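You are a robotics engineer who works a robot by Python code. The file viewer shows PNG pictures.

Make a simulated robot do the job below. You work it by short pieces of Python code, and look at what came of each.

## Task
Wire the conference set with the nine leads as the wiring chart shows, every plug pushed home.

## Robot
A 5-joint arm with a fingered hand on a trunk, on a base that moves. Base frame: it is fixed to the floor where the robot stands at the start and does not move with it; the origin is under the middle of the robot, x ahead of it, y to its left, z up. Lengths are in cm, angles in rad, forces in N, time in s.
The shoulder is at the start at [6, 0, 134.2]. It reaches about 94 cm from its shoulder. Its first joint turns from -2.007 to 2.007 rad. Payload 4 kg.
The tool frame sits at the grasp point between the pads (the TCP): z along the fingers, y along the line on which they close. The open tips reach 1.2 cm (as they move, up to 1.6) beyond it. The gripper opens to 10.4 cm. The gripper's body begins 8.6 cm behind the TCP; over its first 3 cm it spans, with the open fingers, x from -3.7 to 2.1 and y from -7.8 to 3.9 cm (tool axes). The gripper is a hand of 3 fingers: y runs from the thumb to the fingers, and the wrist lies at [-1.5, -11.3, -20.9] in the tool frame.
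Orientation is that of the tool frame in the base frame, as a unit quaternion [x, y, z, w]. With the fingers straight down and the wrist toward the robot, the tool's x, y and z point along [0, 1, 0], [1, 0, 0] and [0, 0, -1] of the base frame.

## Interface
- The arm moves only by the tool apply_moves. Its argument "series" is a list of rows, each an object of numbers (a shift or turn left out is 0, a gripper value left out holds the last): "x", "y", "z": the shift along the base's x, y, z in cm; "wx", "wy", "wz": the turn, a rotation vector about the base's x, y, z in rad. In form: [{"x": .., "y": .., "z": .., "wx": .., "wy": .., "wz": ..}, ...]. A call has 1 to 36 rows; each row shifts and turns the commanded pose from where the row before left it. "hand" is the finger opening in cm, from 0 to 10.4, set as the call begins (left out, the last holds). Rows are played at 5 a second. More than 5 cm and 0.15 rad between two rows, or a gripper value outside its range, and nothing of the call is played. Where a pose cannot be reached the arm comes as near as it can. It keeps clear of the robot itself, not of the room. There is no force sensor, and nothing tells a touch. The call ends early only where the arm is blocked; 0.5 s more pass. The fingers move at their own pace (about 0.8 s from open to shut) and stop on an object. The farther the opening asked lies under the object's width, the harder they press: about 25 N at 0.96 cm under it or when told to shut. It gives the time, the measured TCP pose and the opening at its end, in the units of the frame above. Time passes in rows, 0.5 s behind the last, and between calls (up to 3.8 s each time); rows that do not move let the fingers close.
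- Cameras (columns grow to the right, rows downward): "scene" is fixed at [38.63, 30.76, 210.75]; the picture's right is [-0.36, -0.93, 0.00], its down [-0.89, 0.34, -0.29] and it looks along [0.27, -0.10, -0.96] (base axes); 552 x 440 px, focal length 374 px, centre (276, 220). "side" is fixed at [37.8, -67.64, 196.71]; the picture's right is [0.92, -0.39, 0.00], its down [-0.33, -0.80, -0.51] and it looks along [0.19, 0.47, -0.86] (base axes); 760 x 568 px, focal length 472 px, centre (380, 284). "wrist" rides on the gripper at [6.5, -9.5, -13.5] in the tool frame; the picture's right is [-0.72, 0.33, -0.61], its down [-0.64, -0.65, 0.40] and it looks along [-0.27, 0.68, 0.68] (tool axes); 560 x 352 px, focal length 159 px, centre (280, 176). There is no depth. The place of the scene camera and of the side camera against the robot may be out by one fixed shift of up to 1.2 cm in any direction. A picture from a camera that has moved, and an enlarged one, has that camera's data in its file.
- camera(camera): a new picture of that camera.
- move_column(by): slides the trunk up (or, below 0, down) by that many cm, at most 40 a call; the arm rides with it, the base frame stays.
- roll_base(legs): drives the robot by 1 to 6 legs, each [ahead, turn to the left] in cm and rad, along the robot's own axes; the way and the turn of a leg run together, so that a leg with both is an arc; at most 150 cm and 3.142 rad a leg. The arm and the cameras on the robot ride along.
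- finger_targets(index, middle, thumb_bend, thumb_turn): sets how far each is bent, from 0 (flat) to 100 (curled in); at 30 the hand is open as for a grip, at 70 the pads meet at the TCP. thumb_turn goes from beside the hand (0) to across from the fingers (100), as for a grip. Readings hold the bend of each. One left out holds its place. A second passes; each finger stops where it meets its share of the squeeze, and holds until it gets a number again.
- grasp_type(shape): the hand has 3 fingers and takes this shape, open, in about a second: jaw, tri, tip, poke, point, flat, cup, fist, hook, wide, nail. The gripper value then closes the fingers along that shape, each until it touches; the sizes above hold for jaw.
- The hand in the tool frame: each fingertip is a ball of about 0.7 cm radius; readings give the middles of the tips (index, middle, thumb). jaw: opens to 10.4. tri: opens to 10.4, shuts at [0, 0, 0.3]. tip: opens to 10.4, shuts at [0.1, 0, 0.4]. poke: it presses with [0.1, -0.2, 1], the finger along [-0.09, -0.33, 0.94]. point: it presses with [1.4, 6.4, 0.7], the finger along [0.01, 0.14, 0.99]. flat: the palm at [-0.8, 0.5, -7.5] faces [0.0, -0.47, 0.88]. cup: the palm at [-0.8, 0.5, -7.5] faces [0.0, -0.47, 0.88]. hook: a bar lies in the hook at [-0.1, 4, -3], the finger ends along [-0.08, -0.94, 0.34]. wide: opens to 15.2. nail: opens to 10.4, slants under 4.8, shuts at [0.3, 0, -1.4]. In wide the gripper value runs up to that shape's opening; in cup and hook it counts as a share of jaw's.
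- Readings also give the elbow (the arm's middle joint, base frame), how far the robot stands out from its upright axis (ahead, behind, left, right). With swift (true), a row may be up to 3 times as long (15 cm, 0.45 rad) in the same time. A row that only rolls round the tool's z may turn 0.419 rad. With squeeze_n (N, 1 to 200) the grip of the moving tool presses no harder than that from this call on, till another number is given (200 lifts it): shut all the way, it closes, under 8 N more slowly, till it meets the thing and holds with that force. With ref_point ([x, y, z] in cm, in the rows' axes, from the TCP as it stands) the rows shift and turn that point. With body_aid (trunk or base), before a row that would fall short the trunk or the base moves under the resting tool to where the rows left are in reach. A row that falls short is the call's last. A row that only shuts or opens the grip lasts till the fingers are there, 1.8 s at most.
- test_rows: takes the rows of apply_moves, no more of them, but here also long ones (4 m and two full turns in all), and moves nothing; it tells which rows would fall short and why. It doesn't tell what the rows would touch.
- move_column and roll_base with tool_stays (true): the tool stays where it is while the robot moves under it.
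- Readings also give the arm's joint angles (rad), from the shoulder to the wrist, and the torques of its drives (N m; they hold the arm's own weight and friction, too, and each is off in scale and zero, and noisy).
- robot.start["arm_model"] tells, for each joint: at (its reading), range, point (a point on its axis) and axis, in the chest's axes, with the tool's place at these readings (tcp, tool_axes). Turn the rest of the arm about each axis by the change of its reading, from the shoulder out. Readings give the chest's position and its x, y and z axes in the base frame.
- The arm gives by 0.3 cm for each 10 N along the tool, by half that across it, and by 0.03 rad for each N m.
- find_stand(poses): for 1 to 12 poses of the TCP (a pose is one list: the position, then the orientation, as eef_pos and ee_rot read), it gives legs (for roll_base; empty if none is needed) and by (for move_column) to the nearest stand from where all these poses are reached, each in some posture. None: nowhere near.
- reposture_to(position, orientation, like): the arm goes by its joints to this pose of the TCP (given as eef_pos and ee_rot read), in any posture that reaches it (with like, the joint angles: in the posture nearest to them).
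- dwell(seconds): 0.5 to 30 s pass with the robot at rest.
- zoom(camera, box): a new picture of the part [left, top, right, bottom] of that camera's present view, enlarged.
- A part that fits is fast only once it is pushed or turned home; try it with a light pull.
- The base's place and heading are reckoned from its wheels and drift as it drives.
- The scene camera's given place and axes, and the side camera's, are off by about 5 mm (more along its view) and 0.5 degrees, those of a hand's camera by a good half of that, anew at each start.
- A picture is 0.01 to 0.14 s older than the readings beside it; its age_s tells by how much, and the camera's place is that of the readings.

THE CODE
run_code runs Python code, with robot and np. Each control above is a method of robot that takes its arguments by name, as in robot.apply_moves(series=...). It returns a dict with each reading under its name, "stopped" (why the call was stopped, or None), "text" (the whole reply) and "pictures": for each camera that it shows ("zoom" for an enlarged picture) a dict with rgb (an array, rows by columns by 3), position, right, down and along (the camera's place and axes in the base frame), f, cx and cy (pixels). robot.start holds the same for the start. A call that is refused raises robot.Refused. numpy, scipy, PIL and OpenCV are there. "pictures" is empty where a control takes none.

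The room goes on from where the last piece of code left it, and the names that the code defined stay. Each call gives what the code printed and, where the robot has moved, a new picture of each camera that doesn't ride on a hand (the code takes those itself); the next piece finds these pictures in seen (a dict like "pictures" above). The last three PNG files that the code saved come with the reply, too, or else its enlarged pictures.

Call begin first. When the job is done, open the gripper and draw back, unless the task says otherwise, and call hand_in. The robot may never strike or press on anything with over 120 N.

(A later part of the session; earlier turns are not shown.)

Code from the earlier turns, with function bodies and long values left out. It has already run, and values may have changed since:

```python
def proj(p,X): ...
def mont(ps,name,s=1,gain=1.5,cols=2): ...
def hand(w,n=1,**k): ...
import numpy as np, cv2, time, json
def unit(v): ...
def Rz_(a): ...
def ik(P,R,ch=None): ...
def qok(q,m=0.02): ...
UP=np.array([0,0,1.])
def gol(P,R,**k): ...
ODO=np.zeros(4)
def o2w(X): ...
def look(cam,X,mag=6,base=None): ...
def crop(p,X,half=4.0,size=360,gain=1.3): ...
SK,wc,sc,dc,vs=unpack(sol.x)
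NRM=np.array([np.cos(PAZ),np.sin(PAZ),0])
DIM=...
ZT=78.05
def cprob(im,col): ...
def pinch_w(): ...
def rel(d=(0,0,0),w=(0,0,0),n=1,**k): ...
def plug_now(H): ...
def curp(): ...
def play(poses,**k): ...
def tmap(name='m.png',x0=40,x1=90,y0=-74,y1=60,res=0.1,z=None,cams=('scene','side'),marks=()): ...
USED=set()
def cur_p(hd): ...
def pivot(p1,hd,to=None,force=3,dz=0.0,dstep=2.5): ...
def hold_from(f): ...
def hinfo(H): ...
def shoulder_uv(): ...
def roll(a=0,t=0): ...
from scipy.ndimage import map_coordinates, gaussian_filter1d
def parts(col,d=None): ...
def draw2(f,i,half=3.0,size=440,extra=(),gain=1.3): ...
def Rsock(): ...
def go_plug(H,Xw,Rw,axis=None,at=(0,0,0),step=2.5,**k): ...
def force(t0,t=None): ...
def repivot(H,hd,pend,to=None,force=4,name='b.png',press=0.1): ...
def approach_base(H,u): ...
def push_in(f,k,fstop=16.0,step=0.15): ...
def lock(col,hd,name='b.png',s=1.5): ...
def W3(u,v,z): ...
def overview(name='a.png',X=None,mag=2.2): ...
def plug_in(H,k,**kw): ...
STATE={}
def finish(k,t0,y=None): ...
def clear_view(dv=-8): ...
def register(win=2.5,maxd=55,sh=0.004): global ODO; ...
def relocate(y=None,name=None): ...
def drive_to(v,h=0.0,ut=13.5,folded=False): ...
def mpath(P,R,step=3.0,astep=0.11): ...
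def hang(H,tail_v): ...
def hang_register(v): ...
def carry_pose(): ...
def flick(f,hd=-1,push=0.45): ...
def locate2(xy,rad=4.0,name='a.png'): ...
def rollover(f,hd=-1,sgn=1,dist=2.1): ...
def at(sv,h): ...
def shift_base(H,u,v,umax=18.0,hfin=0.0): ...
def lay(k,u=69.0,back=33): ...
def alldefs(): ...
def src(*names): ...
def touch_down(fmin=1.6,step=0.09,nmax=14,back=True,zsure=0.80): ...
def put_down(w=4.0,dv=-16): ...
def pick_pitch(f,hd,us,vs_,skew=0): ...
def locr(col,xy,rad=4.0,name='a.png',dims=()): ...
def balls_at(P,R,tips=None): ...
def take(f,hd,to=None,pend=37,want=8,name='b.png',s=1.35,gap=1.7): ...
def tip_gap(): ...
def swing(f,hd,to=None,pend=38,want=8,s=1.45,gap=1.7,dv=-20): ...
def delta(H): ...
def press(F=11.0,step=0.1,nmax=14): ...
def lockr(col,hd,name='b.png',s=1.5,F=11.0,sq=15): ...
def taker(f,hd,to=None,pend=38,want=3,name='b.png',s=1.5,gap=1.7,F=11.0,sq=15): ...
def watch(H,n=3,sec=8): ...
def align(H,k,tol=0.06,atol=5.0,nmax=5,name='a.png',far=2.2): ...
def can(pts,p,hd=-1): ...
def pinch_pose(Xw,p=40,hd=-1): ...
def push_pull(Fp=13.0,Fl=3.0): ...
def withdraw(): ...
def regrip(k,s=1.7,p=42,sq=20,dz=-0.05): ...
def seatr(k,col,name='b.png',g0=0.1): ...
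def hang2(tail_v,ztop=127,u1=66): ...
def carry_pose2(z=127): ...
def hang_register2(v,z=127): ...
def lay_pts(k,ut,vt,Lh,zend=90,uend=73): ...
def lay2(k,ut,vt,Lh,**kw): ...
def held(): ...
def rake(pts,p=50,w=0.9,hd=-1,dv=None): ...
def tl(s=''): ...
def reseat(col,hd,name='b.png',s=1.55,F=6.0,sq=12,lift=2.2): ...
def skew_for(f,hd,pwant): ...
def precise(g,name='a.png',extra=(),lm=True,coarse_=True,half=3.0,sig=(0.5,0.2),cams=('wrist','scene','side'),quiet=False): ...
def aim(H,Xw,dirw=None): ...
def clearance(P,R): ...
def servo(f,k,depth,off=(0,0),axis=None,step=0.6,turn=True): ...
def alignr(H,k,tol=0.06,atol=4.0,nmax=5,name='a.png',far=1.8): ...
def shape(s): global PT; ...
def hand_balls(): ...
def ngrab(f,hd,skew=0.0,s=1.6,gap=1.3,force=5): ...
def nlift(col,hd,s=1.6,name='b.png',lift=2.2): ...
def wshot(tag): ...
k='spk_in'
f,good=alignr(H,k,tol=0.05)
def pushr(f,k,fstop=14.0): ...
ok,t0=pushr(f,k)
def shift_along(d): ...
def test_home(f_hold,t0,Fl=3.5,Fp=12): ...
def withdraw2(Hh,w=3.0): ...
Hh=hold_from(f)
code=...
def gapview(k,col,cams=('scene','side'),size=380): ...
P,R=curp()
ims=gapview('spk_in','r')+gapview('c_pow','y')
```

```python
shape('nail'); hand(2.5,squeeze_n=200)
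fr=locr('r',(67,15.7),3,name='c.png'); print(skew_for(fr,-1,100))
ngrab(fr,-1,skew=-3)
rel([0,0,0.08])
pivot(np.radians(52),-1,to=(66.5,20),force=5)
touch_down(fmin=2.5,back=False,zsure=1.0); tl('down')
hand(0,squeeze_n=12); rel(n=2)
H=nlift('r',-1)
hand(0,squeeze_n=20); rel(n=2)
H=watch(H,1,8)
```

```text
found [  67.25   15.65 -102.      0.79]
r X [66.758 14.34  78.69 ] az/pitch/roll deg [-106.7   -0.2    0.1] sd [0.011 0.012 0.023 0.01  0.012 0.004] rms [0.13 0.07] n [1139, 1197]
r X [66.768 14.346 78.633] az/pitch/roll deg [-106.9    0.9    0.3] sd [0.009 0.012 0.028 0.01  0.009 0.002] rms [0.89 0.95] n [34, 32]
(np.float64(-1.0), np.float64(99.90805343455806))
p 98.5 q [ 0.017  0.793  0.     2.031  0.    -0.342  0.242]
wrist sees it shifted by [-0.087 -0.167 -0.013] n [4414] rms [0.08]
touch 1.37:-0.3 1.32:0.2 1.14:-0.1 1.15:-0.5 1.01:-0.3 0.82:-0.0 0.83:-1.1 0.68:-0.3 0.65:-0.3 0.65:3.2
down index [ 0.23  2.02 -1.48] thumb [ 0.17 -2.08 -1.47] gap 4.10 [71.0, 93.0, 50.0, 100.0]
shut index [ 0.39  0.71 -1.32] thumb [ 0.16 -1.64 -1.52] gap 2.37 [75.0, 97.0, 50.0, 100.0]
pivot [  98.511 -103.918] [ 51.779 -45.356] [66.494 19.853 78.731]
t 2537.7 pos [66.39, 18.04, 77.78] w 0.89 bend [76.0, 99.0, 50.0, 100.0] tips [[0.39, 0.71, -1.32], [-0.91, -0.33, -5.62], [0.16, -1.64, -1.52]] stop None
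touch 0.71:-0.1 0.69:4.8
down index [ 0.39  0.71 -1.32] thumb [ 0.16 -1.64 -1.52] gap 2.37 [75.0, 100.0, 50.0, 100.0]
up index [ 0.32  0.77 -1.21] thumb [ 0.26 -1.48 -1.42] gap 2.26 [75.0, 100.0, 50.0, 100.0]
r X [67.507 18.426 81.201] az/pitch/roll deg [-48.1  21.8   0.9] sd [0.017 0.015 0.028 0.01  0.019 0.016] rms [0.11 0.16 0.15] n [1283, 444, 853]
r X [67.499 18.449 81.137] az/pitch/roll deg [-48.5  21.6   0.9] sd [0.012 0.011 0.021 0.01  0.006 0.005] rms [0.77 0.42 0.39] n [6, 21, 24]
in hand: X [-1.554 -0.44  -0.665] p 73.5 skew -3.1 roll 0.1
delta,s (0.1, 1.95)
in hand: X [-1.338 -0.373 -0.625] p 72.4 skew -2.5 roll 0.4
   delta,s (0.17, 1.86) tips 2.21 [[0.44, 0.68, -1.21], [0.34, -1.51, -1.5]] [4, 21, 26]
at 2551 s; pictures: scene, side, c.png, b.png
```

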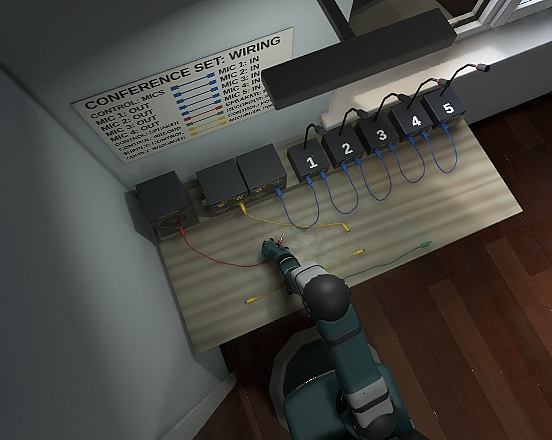

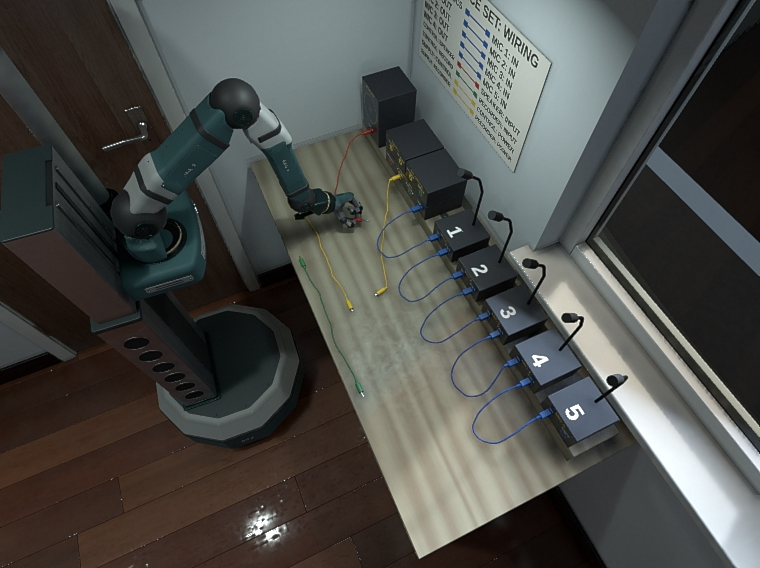

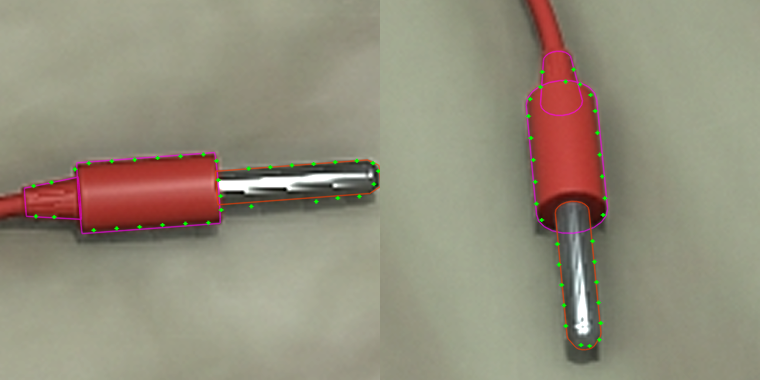

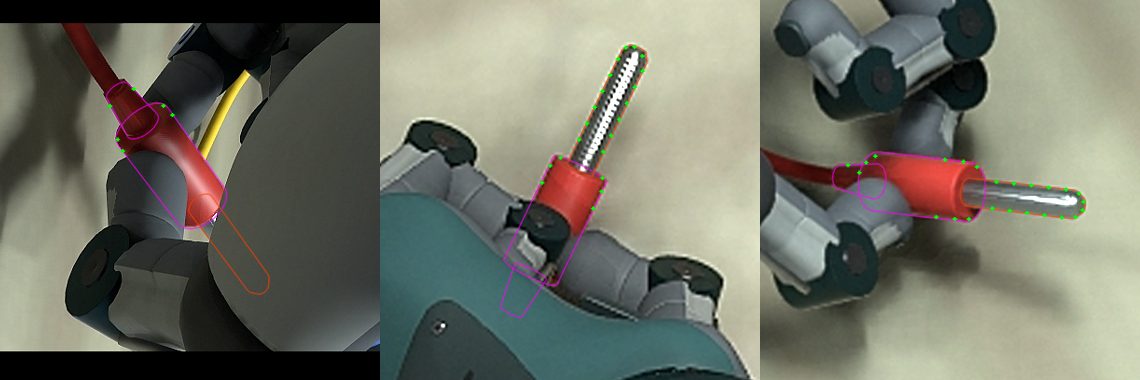

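```python
code='''
def nreseat(col,hd,fwd=0.0,extra=0.45,name='b.png',sq=15):
    z=pinch_w()[2]-ZT
    if z>1.2: rel([0,0,1.15-z],n=3)
    hand(0,squeeze_n=5); touch_down(fmin=2.5,back=False,zsure=1.0)
    rel([0,0,0.08]); hand(DIM[col]['W']+extra,squeeze_n=5); rel(n=1); tl('open')
    if fwd:
        az=cur_p(hd)[1]-ODO[3]; rel([fwd*np.cos(az),fwd*np.sin(az),0])
    touch_down(fmin=2.0,back=False,zsure=1.0)
    hand(0,squeeze_n=5); rel(n=2); tl('shut'); hand(0,squeeze_n=sq); rel(n=1)
    return nlift(col,hd,name=name)
'''
open('lib54.py','w').write(code); exec(code)
H=nreseat('r',-1,fwd=0.25)
for X in (SK['c_spk']-NRM*4.6,SK['c_spk']):
    P,R=aim(H,X); q=ik(P,R); print(q,qok(q),clearance(P,R))
```

```text
touch 1.05:0.8 1.06:0.8 0.90:0.3 0.86:0.1 0.87:-0.6 0.84:0.3 0.83:2.8
open index [ 0.37  1.24 -1.39] thumb [ 0.17 -1.6  -1.45] gap 2.85 [74.0, 99.0, 50.0, 100.0]
touch 0.68:1.2 0.72:3.3
shut index [ 0.28  1.09 -1.43] thumb [ 0.19 -1.37 -1.49] gap 2.46 [74.0, 98.0, 50.0, 100.0]
up index [ 0.34  0.84 -1.27] thumb [ 0.29 -1.39 -1.41] gap 2.23 [74.0, 100.0, 50.0, 100.0]
r X [67.94  18.125 80.582] az/pitch/roll deg [-49.8   1.2  -0.1] sd [0.015 0.016 0.033 0.01  0.019 0.014] rms [0.15 0.24 0.18] n [872, 542, 906]
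r X [67.936 18.141 80.536] az/pitch/roll deg [-49.8   1.   -0.3] sd [0.01  0.01  0.021 0.01  0.008 0.004] rms [0.49 0.4  0.49] n [3, 26, 27]
in hand: X [-1.255 -0.339  0.1  ] p 52.8 skew -4.5 roll 0.1
delta,s (0.2, 2.12)
[-0.351  0.939  0.     1.444  0.     0.289 -1.747] True {'u': np.float64(79.0), 'v': np.float64(38.5), 'z': np.float64(83.6)}
[-0.333  1.056  0.     1.201  0.     0.417 -1.767] True {'u': np.float64(83.6), 'v': np.float64(38.5), 'z': np.float64(83.5)}
at 2565 s; pictures: scene, side, b.png
```

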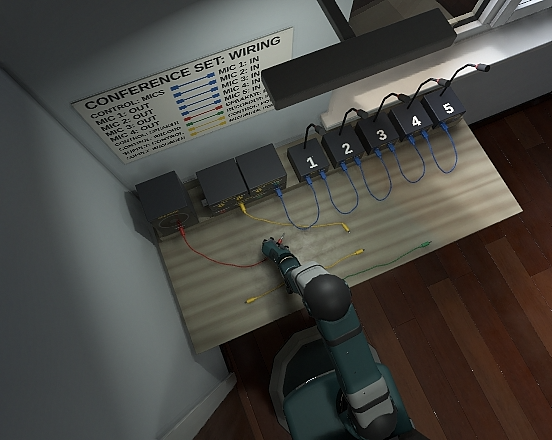

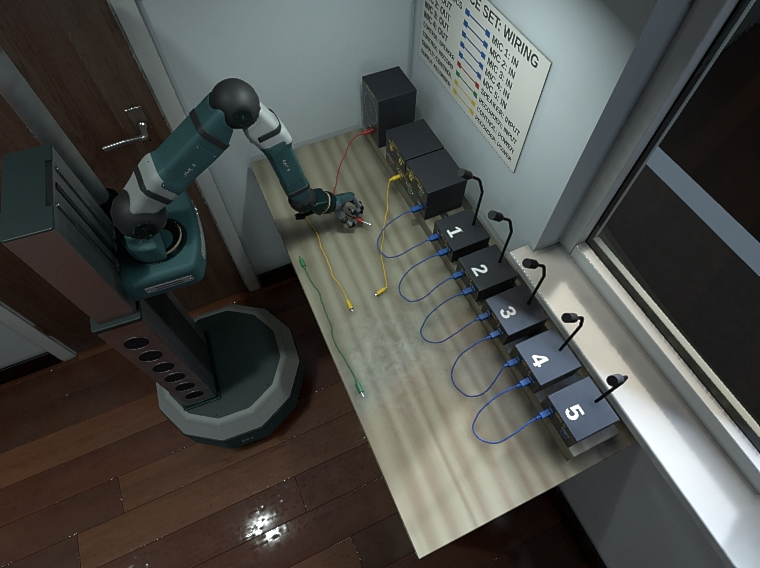

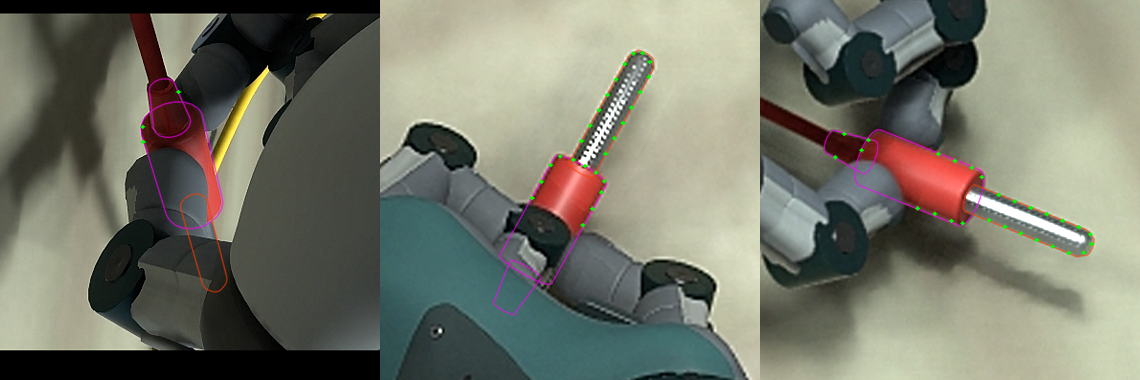

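```python
H=nreseat('r',-1,fwd=0.65,name=None)
assert delta(H)[1]<2.0 and tip_gap()>2.0
hand(0,squeeze_n=18)
g=plug_now(H); go_plug(H,W3(68,22,86),g['R'],axis='roll',step=1.5); tl()
play(mpath(*aim(H,W3(74,31,86.5)),astep=0.08)); tl(); held()
f=precise(plug_now(H),name='c.png',half=4.2); H=hold_from(f); hinfo(H); print(delta(H))
overview('a.png',X=W3(74,31,86),mag=3)
```

```text
touch 1.12:0.4 0.92:0.7 0.82:0.3 0.80:3.2
open index [ 0.29  1.47 -1.3 ] thumb [ 0.19 -1.67 -1.52] gap 3.15 [73.0, 99.0, 50.0, 100.0]
touch 0.78:1.8 0.78:1.9 0.75:5.4
shut index [ 0.32  1.17 -1.41] thumb [ 0.2  -1.22 -1.5 ] gap 2.39 [74.0, 99.0, 50.0, 100.0]
up index [ 0.43  1.06 -1.45] thumb [ 0.29 -1.29 -1.54] gap 2.36 [74.0, 100.0, 50.0, 100.0]
r X [68.1   18.146 80.711] az/pitch/roll deg [-49.4  -0.3  -0.3] sd [0.015 0.017 0.034 0.01  0.021 0.015] rms [0.12 0.2  0.18] n [1215, 428, 928]
r X [68.079 18.159 80.693] az/pitch/roll deg [-50.3   0.7  -0.4] sd [0.011 0.011 0.022 0.01  0.008 0.005] rms [0.38 0.36 0.47] n [5, 24, 27]
in hand: X [-0.914 -0.102 -0.156] p 52.5 skew -4.6 roll 0.3
delta,s (0.29, 1.82)
 index [ 0.43  1.06 -1.45] thumb [ 0.29 -1.29 -1.54] gap 2.36 [74.0, 100.0, 50.0, 100.0]
 index [ 0.43  1.06 -1.45] thumb [ 0.29 -1.29 -1.54] gap 2.36 [74.0, 100.0, 50.0, 100.0]
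lm ['s_ctl', 's_ctl*', 'c_pow*', 'c_spk*', 'c_rec', 'c_rec*'] [  0.3   0.2   0.1   0.1   0.1 123.4] [-0.034  0.055  0.011  0.    -0.    -0.   ]
r X [73.049 33.713 86.512] az/pitch/roll deg [  3.7  -0.2 -36.8] sd [0.011 0.012 0.021 0.01  0.005 0.007] rms [0.75 0.33 0.16] n [4, 22, 20]
in hand: X [-1.022 -0.163 -0.2  ] p 54.1 skew -2.9 roll 0.7
(0.24, 1.88)
at 2586 s; pictures: scene, side, c.png, a.png
```

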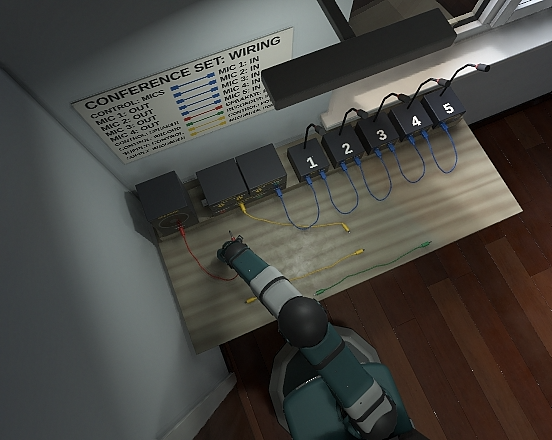

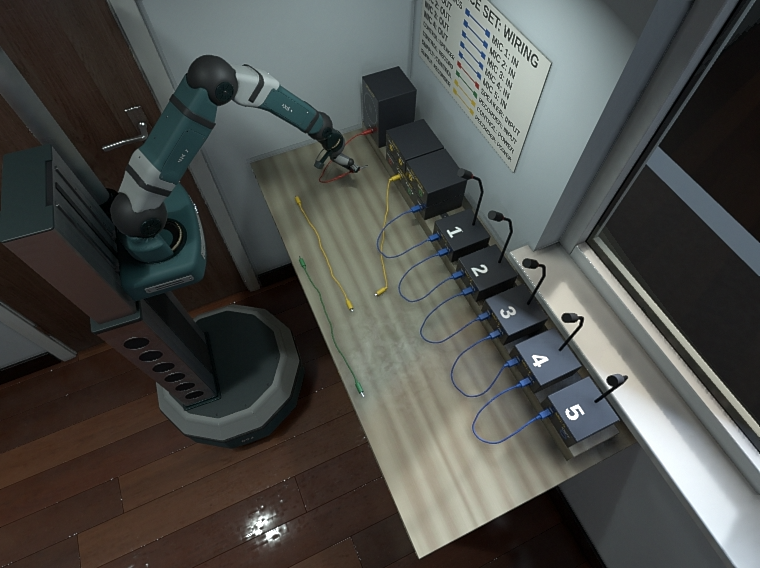

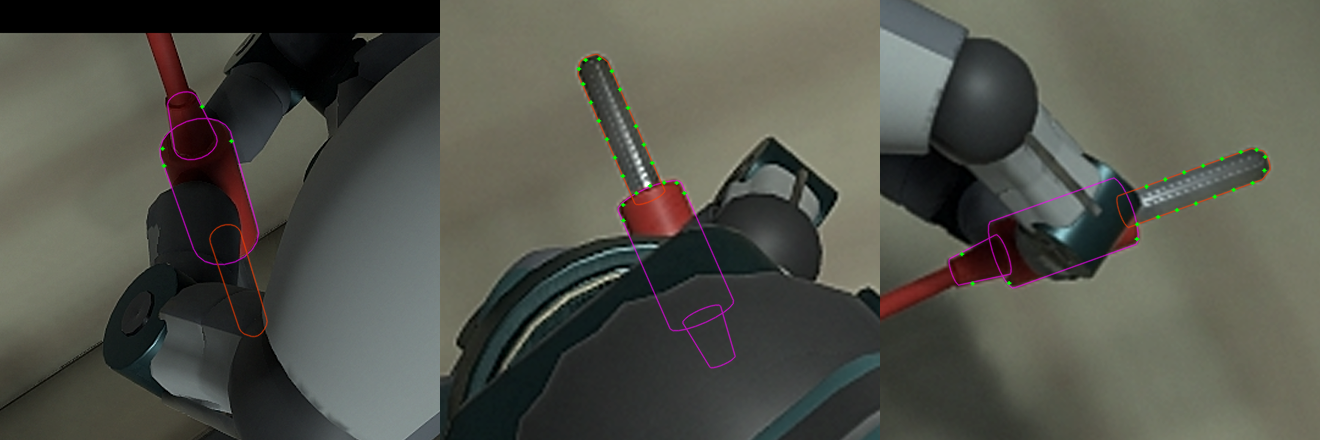

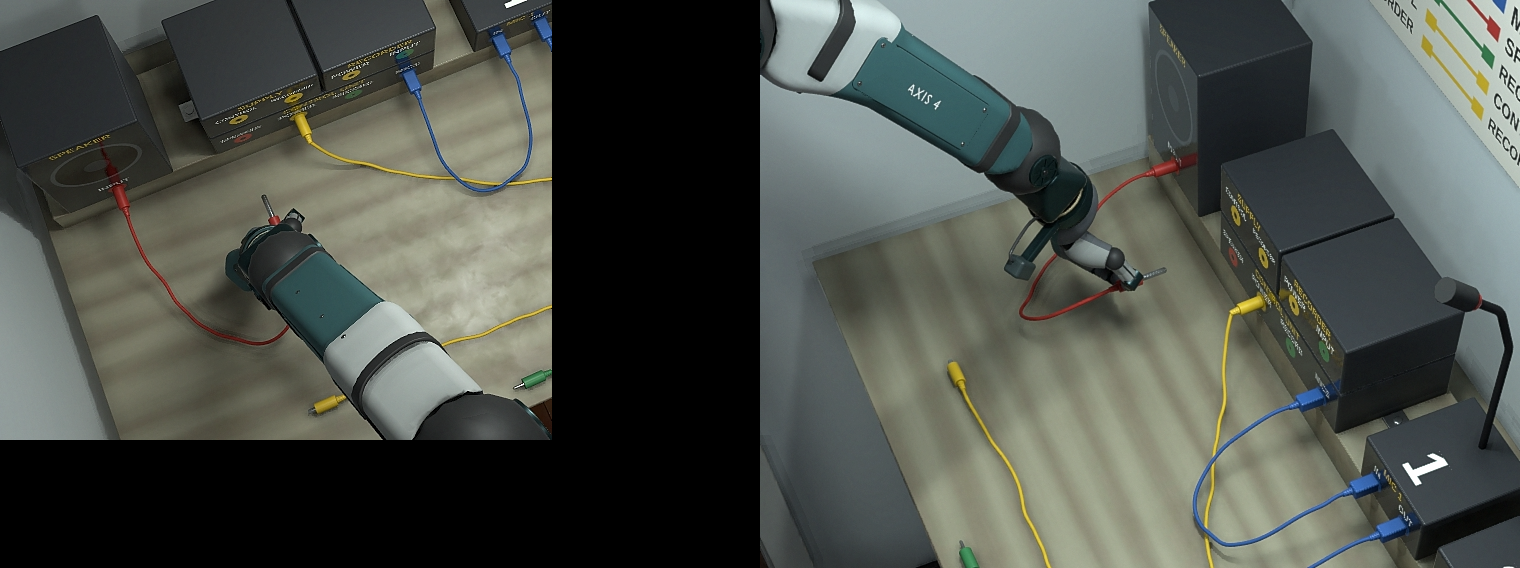

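```python
hand(0,squeeze_n=22); rel(n=1)
k='c_spk'; f,good=alignr(H,k,tol=0.05); print(good, clearance(*curp()))
if good:
    ok,t0=pushr(f,k)
    Xp=SK[k]-NRM*1; mont([crop(look(c,Xp,6),Xp,3.5,450,1.8) for c in ('wrist','scene','side')],'b.png',1,1,3)
```

```text
c_spk: tip depth -1.57 left 0.330 up -0.298 | yaw 1.6 pitch -1.4 roll -37.0 | body gap 4.57
c_spk: tip depth -0.79 left -0.305 up 0.275 | yaw -1.8 pitch 1.7 roll -36.2 | body gap 3.79
c_spk: tip depth -0.35 left 0.034 up 0.117 | yaw -1.9 pitch 1.6 roll -36.3 | body gap 3.35
c_spk: tip depth -0.27 left 0.057 up -0.011 | yaw -1.5 pitch 1.5 roll -36.5 | body gap 3.27
rms [0.01 0.28 0.29] n [3, 17, 22] sd [0.013 0.013 0.022 0.01  0.004 0.008]
in hand: X [-1.032 -0.194 -0.207] p 54.2 skew -3.2 roll 1.6
delta (0.21, 1.88)
 index [ 0.43  1.06 -1.45] thumb [ 0.32 -1.27 -1.5 ] gap 2.33 [74.0, 100.0, 50.0, 100.0]
True {'u': np.float64(80.5), 'v': np.float64(38.6), 'z': np.float64(83.5)}
c_spk: tip depth -0.27 left 0.057 up -0.011 | yaw -1.5 pitch 1.5 roll -36.5 | body gap 3.27
gap 3.27: 0.15>0.08 F(0 -0 -0) | 0.30>0.34 F(0 0 -1) | 0.45>0.52 F(0 -0 -1) | 0.60>0.59 F(1 -0 -0) | 0.75>0.76 F(0 -1 0) | 1.05>1.12 F(-1 -1 1) | 1.35>1.19 F(0 -0 1) | 1.65>1.51 F(4 1 0) | 1.95>2.04 F(3 0 1) | 2.25>2.12 F(2 -1 3) | 2.55>2.35 F(7 -2 3) | 2.85>2.88 F(8 -2 3) | 3.00>3.01 F(8 -1 1) | 3.15>3.17 F(8 -1 1) | 3.30>3.25 F(8 1 0) | 3.45>3.57 F(7 0 2) | 3.60>3.58 F(7 -1 2) | 3.75>3.62 F(10 -1 1) | 3.90>3.65 F(17 -0 1) HOME
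 index [ 0.44  0.99 -1.52] thumb [ 0.39 -1.19 -1.59] gap 2.18 [75.0, 100.0, 50.0, 100.0]
at 2602 s; pictures: scene, side, a.png, b.png
```

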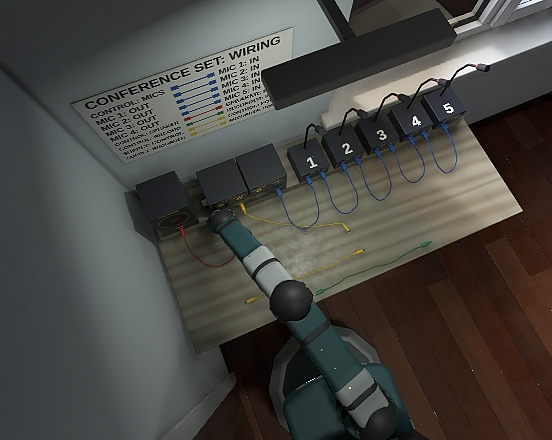

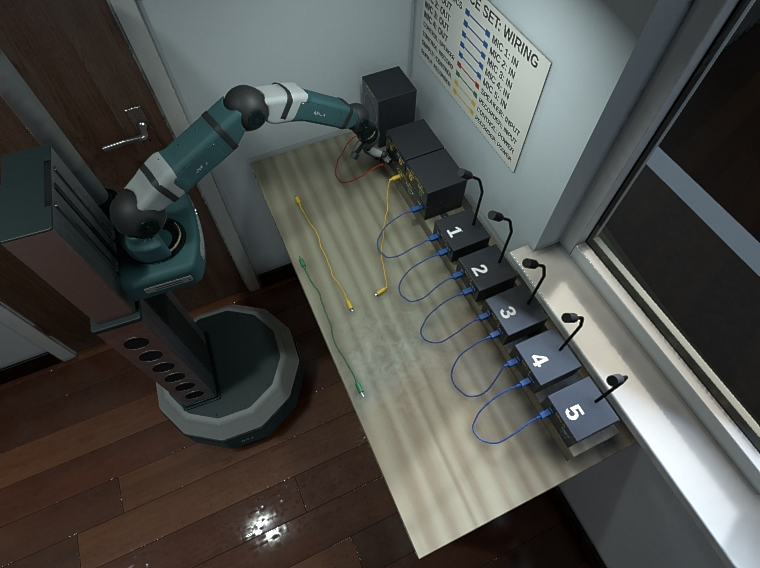

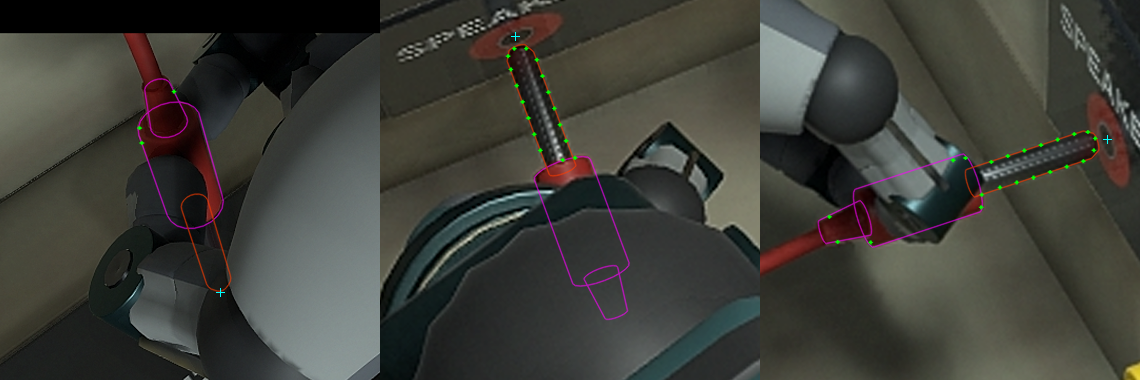

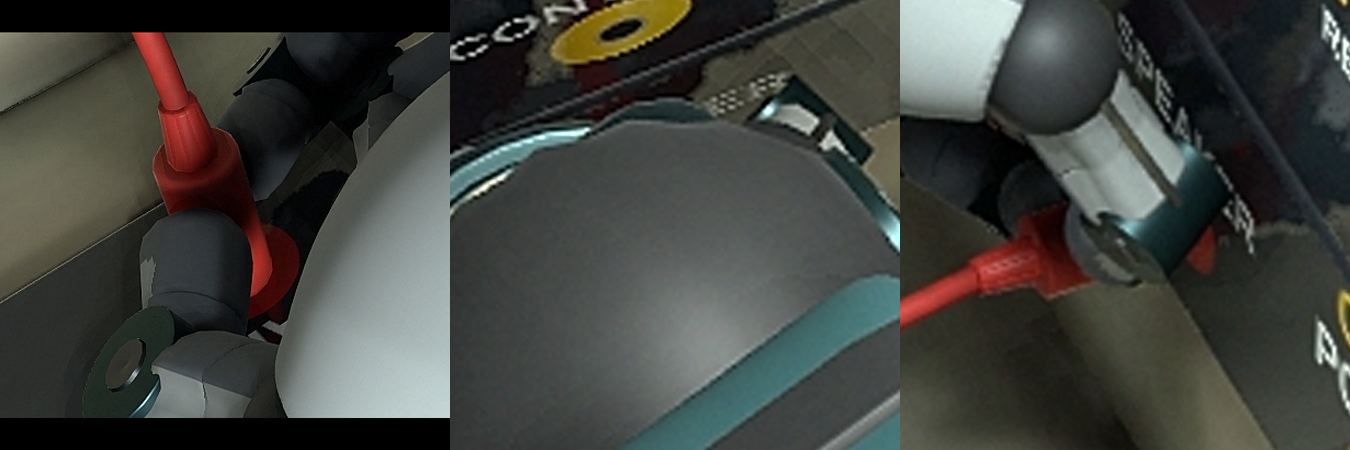

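```python
code='''
def test_home(Hh,t0,Fl=3.0,Fp=11):
    P,R=curp(); Pw=o2w(P); Rw=Rz_(ODO[3])@R
    STATE.update(Hh=Hh,X=Pw+Rw@Hh['X'],a=Rw@Hh['R'][:,0]); p0=pinch_w(); log=['pull']; F=force(t0)
    for i in range(14):
        shift_along(-0.13 if F[0]>6 else -0.07); F=force(t0); log.append('%.2f F%.0f'%((pinch_w()-p0)@NRM,F[0]))
        if F[0]<-Fl: break
    log.append('| press')
    for i in range(14):
        shift_along(0.1); F=force(t0); log.append('%.2f F%.0f'%((pinch_w()-p0)@NRM,F[0]))
        if F[0]>Fp: break
    shift_along(-0.08); log.append('F%.0f'%force(t0)[0])
    print(*log); tl()
def back_off(dv=-22):
    P,R=curp(); gol(P+UP*4-Rz_(-ODO[3])@NRM*8,R); clear_view(dv)
'''
open('lib55.py','w').write(code); exec(code)
Hh=hold_from(f)
test_home(Hh,t0); withdraw2(Hh); USED.add(k); back_off(-25)
ims=gapview('c_spk','r')+gapview('spk_in','r'); mont(ims,'b.png',1,1,4)
tmap('m.png',x0=42,x1=92,y0=-35,y1=58,res=0.08,cams=('scene',))
```

```text
pull 0.13 F13 -0.03 F3 -0.08 F-3 -0.27 F-8 | press -0.31 F-8 -0.31 F-5 -0.33 F-1 -0.21 F6 -0.05 F10 0.03 F15 F16
 index [ 0.48  1.08 -1.44] thumb [ 0.42 -1.08 -1.61] gap 2.17 [74.0, 100.0, 50.0, 100.0]
c_spk gap [(0.04, 0.53), (-0.01, 0.62)]
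spk_in gap [(0.03, 0.75), (0.01, 0.75)]
at 2619 s; pictures: scene, side, b.png, m.png
```

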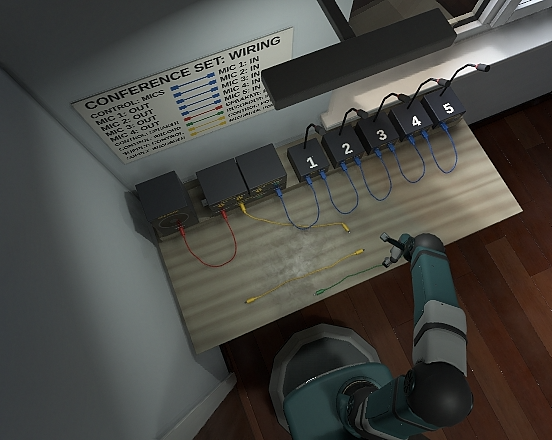

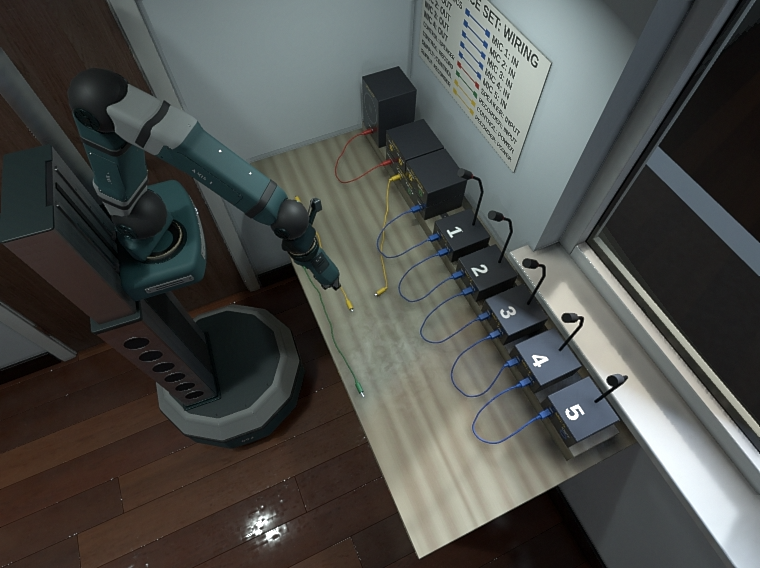

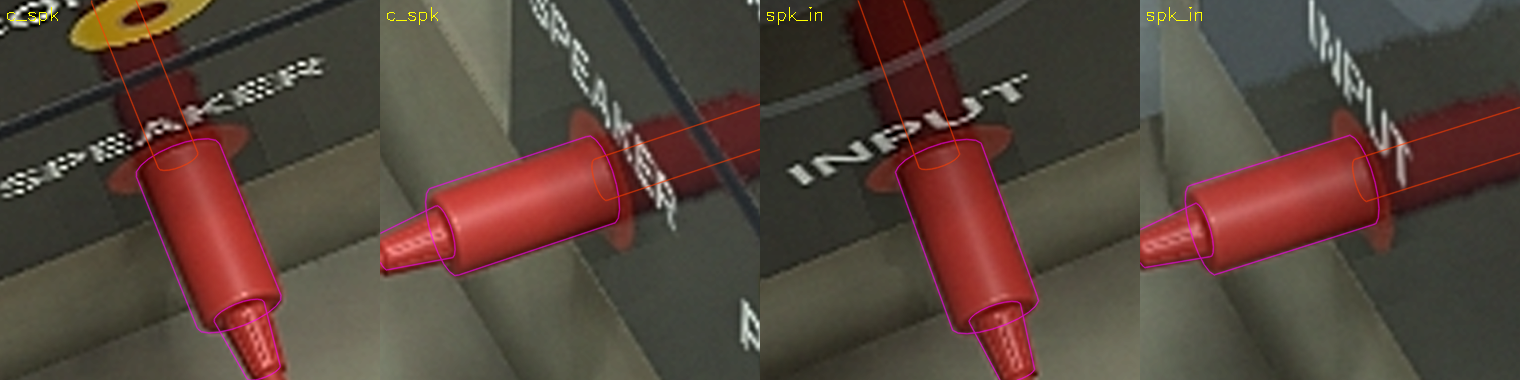

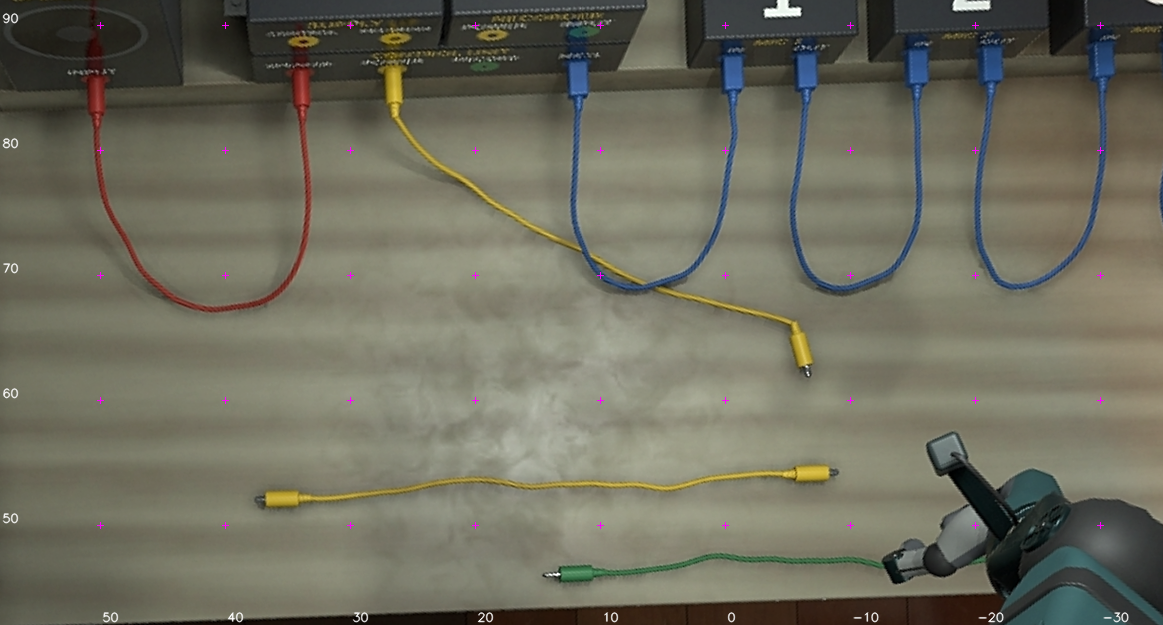

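```python
shape('tip')
drive_to(-9,ut=15)
relocate(0); clear_view(22)
fy=locr('y',(64,-6),3,name='c.png')
rake([(62.3,-4.3),(62.6,-7.5),(63.3,-9.8)],p=50,dv=22)
fy=locr('y',(65.5,-7.5),4); print(pick_pitch(fy,-1,*shoulder_uv()))
```

```text
base (array([17.195, -8.821]), np.float64(-0.031386220735834414))
1 0.99 [-0.7 -0.6]; 2 0.99 [-0.7 -0.6]; 3 0.94 [-0.7 -0.6]; 4 0.99 [-0.7 -0.5]; coarse 0.0
register 12/12 shift [ 0.08  0.02 -0.07] rot [ 0.     0.001 -0.   ]
(array([16.578, -9.369]), np.float64(-0.03269882874051122)) [22.575 -9.565]
found [  64.05   -6.05 -162.      0.79]
y X [62.812 -6.366 78.688] az/pitch/roll deg [-164.7   -0.5    0. ] sd [0.012 0.014 0.022 0.01  0.01  0.005] rms [0.35 0.11] n [1093, 1558]
y X [62.761 -6.355 78.616] az/pitch/roll deg [-164.3   -0.4   -0.1] sd [0.013 0.029 0.059 0.01  0.022 0.01 ] rms [0.32 0.31] n [10, 25]
Traceback (most recent call last):
  File "code169", line 5, in <module>
    rake([(62.3,-4.3),(62.6,-7.5),(63.3,-9.8)],p=50,dv=22)
    ~~~~^^^^^^^^^^^^^^^^^^^^^^^^^^^^^^^^^^^^^^^^^^^^^^^^^^
ValueError: no path [-0.199  0.472  0.     2.579  0.    -0.759 -0.833]
at 2649 s; pictures: scene, side, c.png
```

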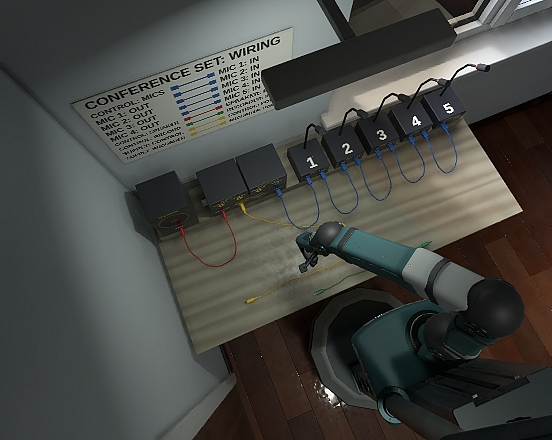

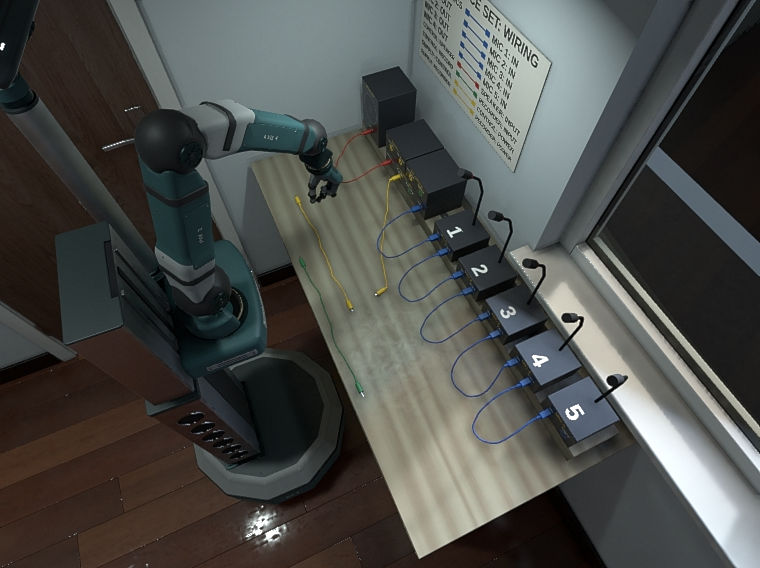

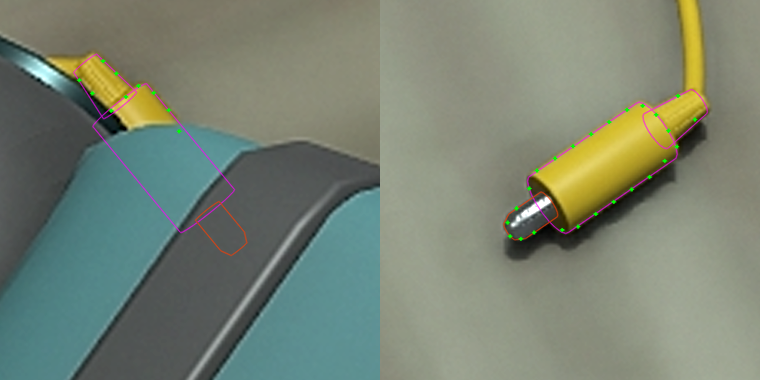

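```python
roll(-7); relocate(0)
rake([(62.3,-4.3),(62.6,-7.5),(63.3,-9.8)],p=50,dv=30)
fy=locr('y',(65.5,-7.5),4); print(pick_pitch(fy,-1,*shoulder_uv()))
```

```text
1 0.98 [0.1 0.1]; 2 0.98 [0.1 0. ]; 3 0.94 [0.1 0. ]; 4 0.99 [0.1 0. ]; coarse -0.0
register 12/12 shift [-0.18  0.05 -0.  ] rot [ 0.001 -0.001  0.002]
(array([ 9.739, -9.387]), np.float64(-0.029015657270007544)) [15.736 -9.561]
touch 1.29:1.3 0.90:0.4 0.90:0.8 0.64:-0.0 0.73:-1.0 0.71:2.4
found [  65.95   -8.65 -120.      0.81]
y X [65.374 -9.819 78.669] az/pitch/roll deg [-119.2    0.2   -0. ] sd [0.011 0.011 0.022 0.01  0.012 0.004] rms [0.1  0.08] n [1081, 1449]
y X [65.361 -9.83  78.671] az/pitch/roll deg [-119.6    0.6    0.2] sd [0.01  0.01  0.028 0.01  0.014 0.005] rms [0.63 0.86] n [25, 23]
(np.float64(120.02912527277861), np.float64(115.82227982500092))
at 2675 s; pictures: scene, side, a.png
```

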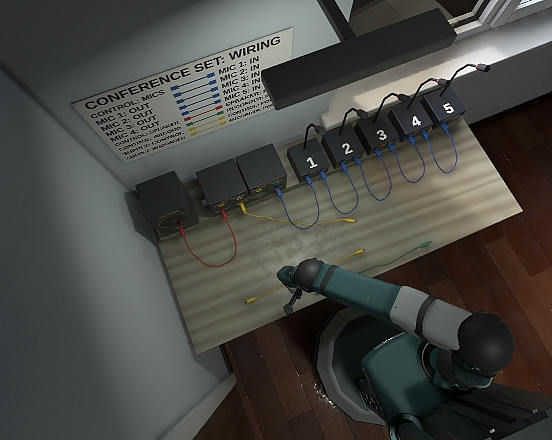

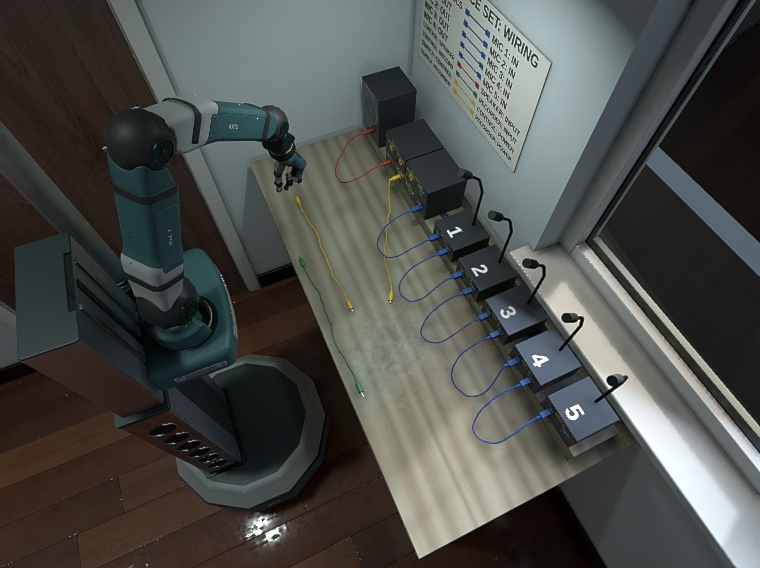

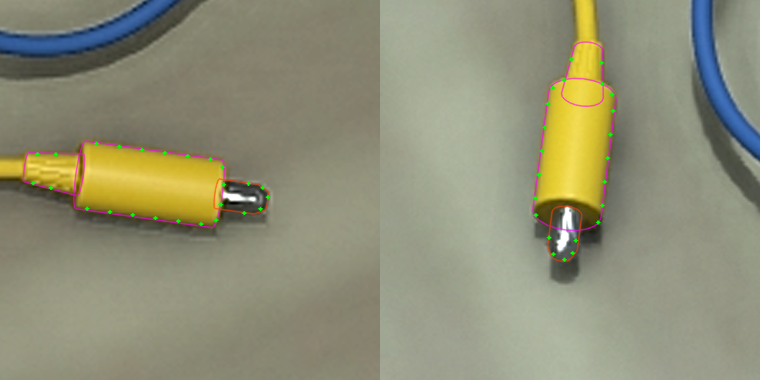

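```python
Xs=swing(fy,-1,to=(61.5,4),want=-4,gap=1.2,s=1.3,pend=42,dv=30)
tmap('m.png',x0=42,x1=92,y0=-20,y1=45,res=0.08,cams=('side',))
fy=locr('y',Xs[:2],5); print(pick_pitch(fy,-1,*shoulder_uv()))
```

```text
skew -4.0
p 108.0 q [ 0.062  0.71   0.     2.213  0.    -0.49   0.495]
wrist sees it shifted by [-0.001 -0.034 -0.   ] n [3786] rms [0.08]
touch 1.07:1.1 1.04:-1.0 1.03:1.2 0.89:0.2 0.87:3.6 0.86:6.2
t 2689.4 pos [65.01, -9.4, 79.29] w 0.66 bend [67.0, 99.0, 67.0, 100.0] tips [[0.1, 0.95, 0.44], [-0.89, -0.28, -5.64], [0.15, -1.16, 0.29]] stop None
pivot [ 107.854 -115.554] [ 42.092 -26.502] [61.52   3.963 78.935]
t 2696.0 pos [60.81, 3.63, 79.24] w 0.47 bend [67.0, 98.0, 68.0, 100.0] tips [[0.07, 0.92, 0.41], [-0.72, -0.28, -5.47], [0.08, -1.33, 0.46]] stop None
found [ 60.07   2.86 -84.     0.84]
y X [60.108  1.535 78.687] az/pitch/roll deg [-86.  -0.   0.] sd [0.01  0.012 0.023 0.01  0.015 0.005] rms [0.09 0.1 ] n [1081, 1367]
y X [60.122  1.522 78.65 ] az/pitch/roll deg [-85.9  -0.8  -0.3] sd [0.009 0.01  0.028 0.01  0.017 0.005] rms [0.38 0.4 ] n [23, 24]
(np.float64(101.09516498919076), np.float64(98.49813988645404))
at 2707 s; pictures: scene, side, m.png, a.png
```

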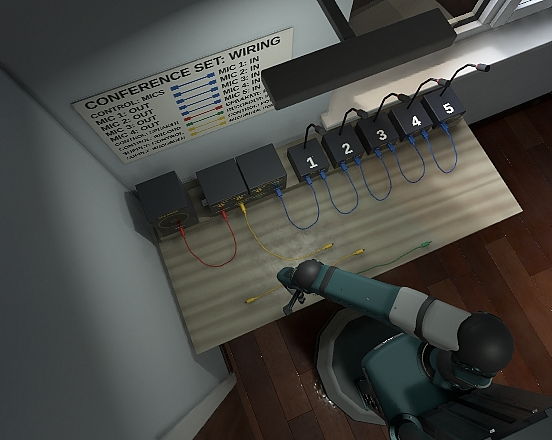

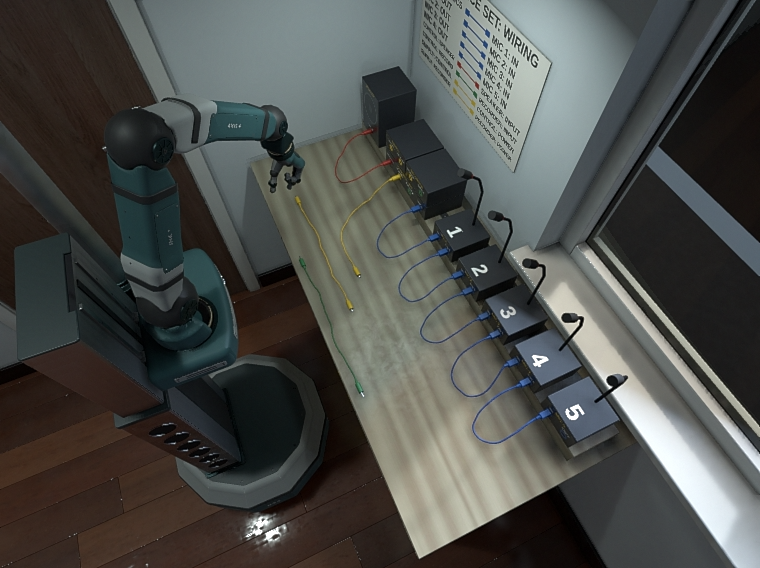

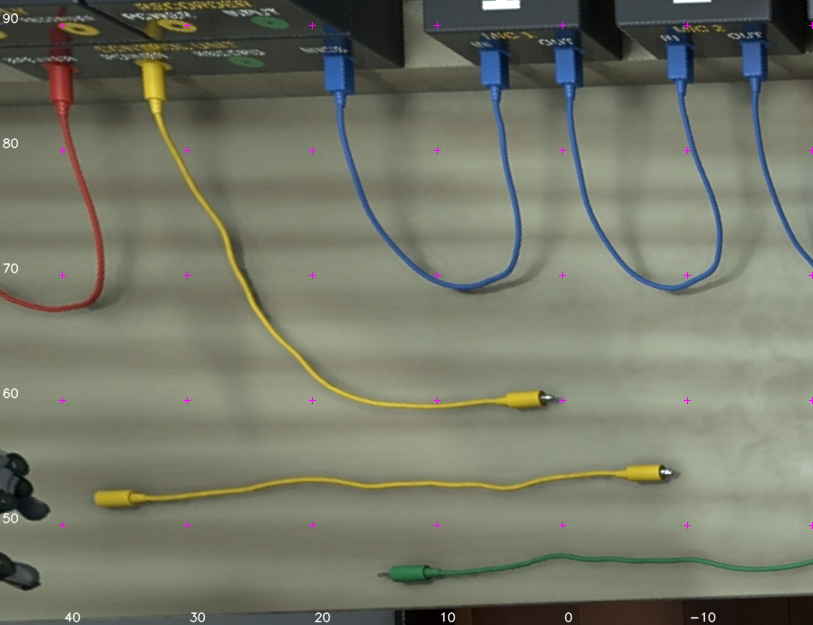

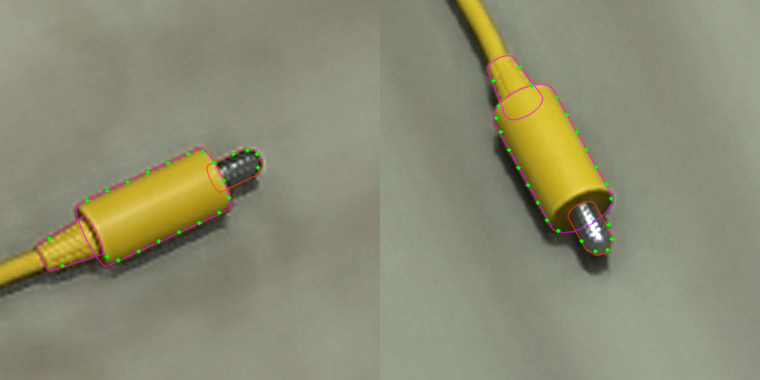

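```python
code='''
def ntake(f,hd,to=None,pend=50,s=1.5,skew=0,fwd=0.3,name='b.png'):
    shape('nail'); ngrab(f,hd,skew=skew,s=s); rel([0,0,0.08])
    pivot(np.radians(pend),hd,to=to,force=5)
    return nreseat(f['col'],hd,fwd=fwd,name=name)
'''
open('lib56.py','w').write(code); exec(code)
H=ntake(fy,-1,to=(63.5,9),pend=48,s=1.5,fwd=0.2)
print(delta(H))
for X in (SK['s_ctl']-NRM*2.6,SK['s_ctl']):
    P,R=aim(H,X); q=ik(P,R); print(q,qok(q),clearance(P,R))
```

```text
p 96.4 q [-0.213  0.705  0.     2.289  0.    -0.507  0.184]
wrist sees it shifted by [0.063 0.018 0.004] n [5532] rms [0.1]
touch 1.38:0.6 1.39:0.4 1.26:0.6 1.07:1.2 0.90:0.5 0.86:0.8 0.74:0.0 0.74:0.5 0.71:2.4 0.69:6.6
down index [ 0.21  2.02 -1.35] thumb [ 0.24 -2.09 -1.57] gap 4.12 [71.0, 93.0, 50.0, 100.0]
shut index [ 0.37  0.66 -1.4 ] thumb [ 0.17 -1.71 -1.6 ] gap 2.39 [76.0, 96.0, 50.0, 100.0]
pivot [ 96.49  -85.861] [ 47.863 -26.289] [63.288  8.968 78.857]
t 2727.5 pos [63.92, 7.95, 77.98] w 0.84 bend [76.0, 100.0, 50.0, 100.0] tips [[0.43, 0.61, -1.43], [-0.93, -0.27, -5.67], [0.13, -1.67, -1.58]] stop None
touch 0.81:0.4 0.79:1.3 0.85:5.1
open index [ 0.37  0.85 -1.53] thumb [ 0.17 -2.12 -1.58] gap 2.98 [75.0, 100.0, 50.0, 100.0]
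touch 0.74:2.3
shut index [ 0.3   0.99 -1.51] thumb [ 0.17 -1.35 -1.6 ] gap 2.35 [75.0, 99.0, 50.0, 100.0]
up index [ 0.48  0.99 -1.53] thumb [ 0.35 -1.29 -1.54] gap 2.28 [74.0, 100.0, 50.0, 100.0]
y X [65.069  8.025 80.303] az/pitch/roll deg [-29.5   0.5   0.1] sd [0.012 0.014 0.027 0.01  0.017 0.012] rms [0.12 0.23 0.17] n [1136, 448, 999]
y X [65.065  8.014 80.3  ] az/pitch/roll deg [-30.   1.   0.] sd [0.011 0.01  0.022 0.01  0.014 0.01 ] rms [0.61 0.23 0.21] n [6, 13, 15]
in hand: X [-0.868 -0.277 -0.106] p 48.9 skew -3.7 roll 0.0
delta,s (0.23, 1.91)
(0.23, 1.91)
[-0.615  1.09   0.     0.967  0.     0.463 -1.421] True {'u': np.float64(81.3), 'v': np.float64(37.2), 'z': np.float64(90.3)}
[-0.597  1.197  0.     0.756  0.     0.576 -1.443] True {'u': np.float64(83.9), 'v': np.float64(37.2), 'z': np.float64(90.3)}
at 2739 s; pictures: scene, side, b.png
```

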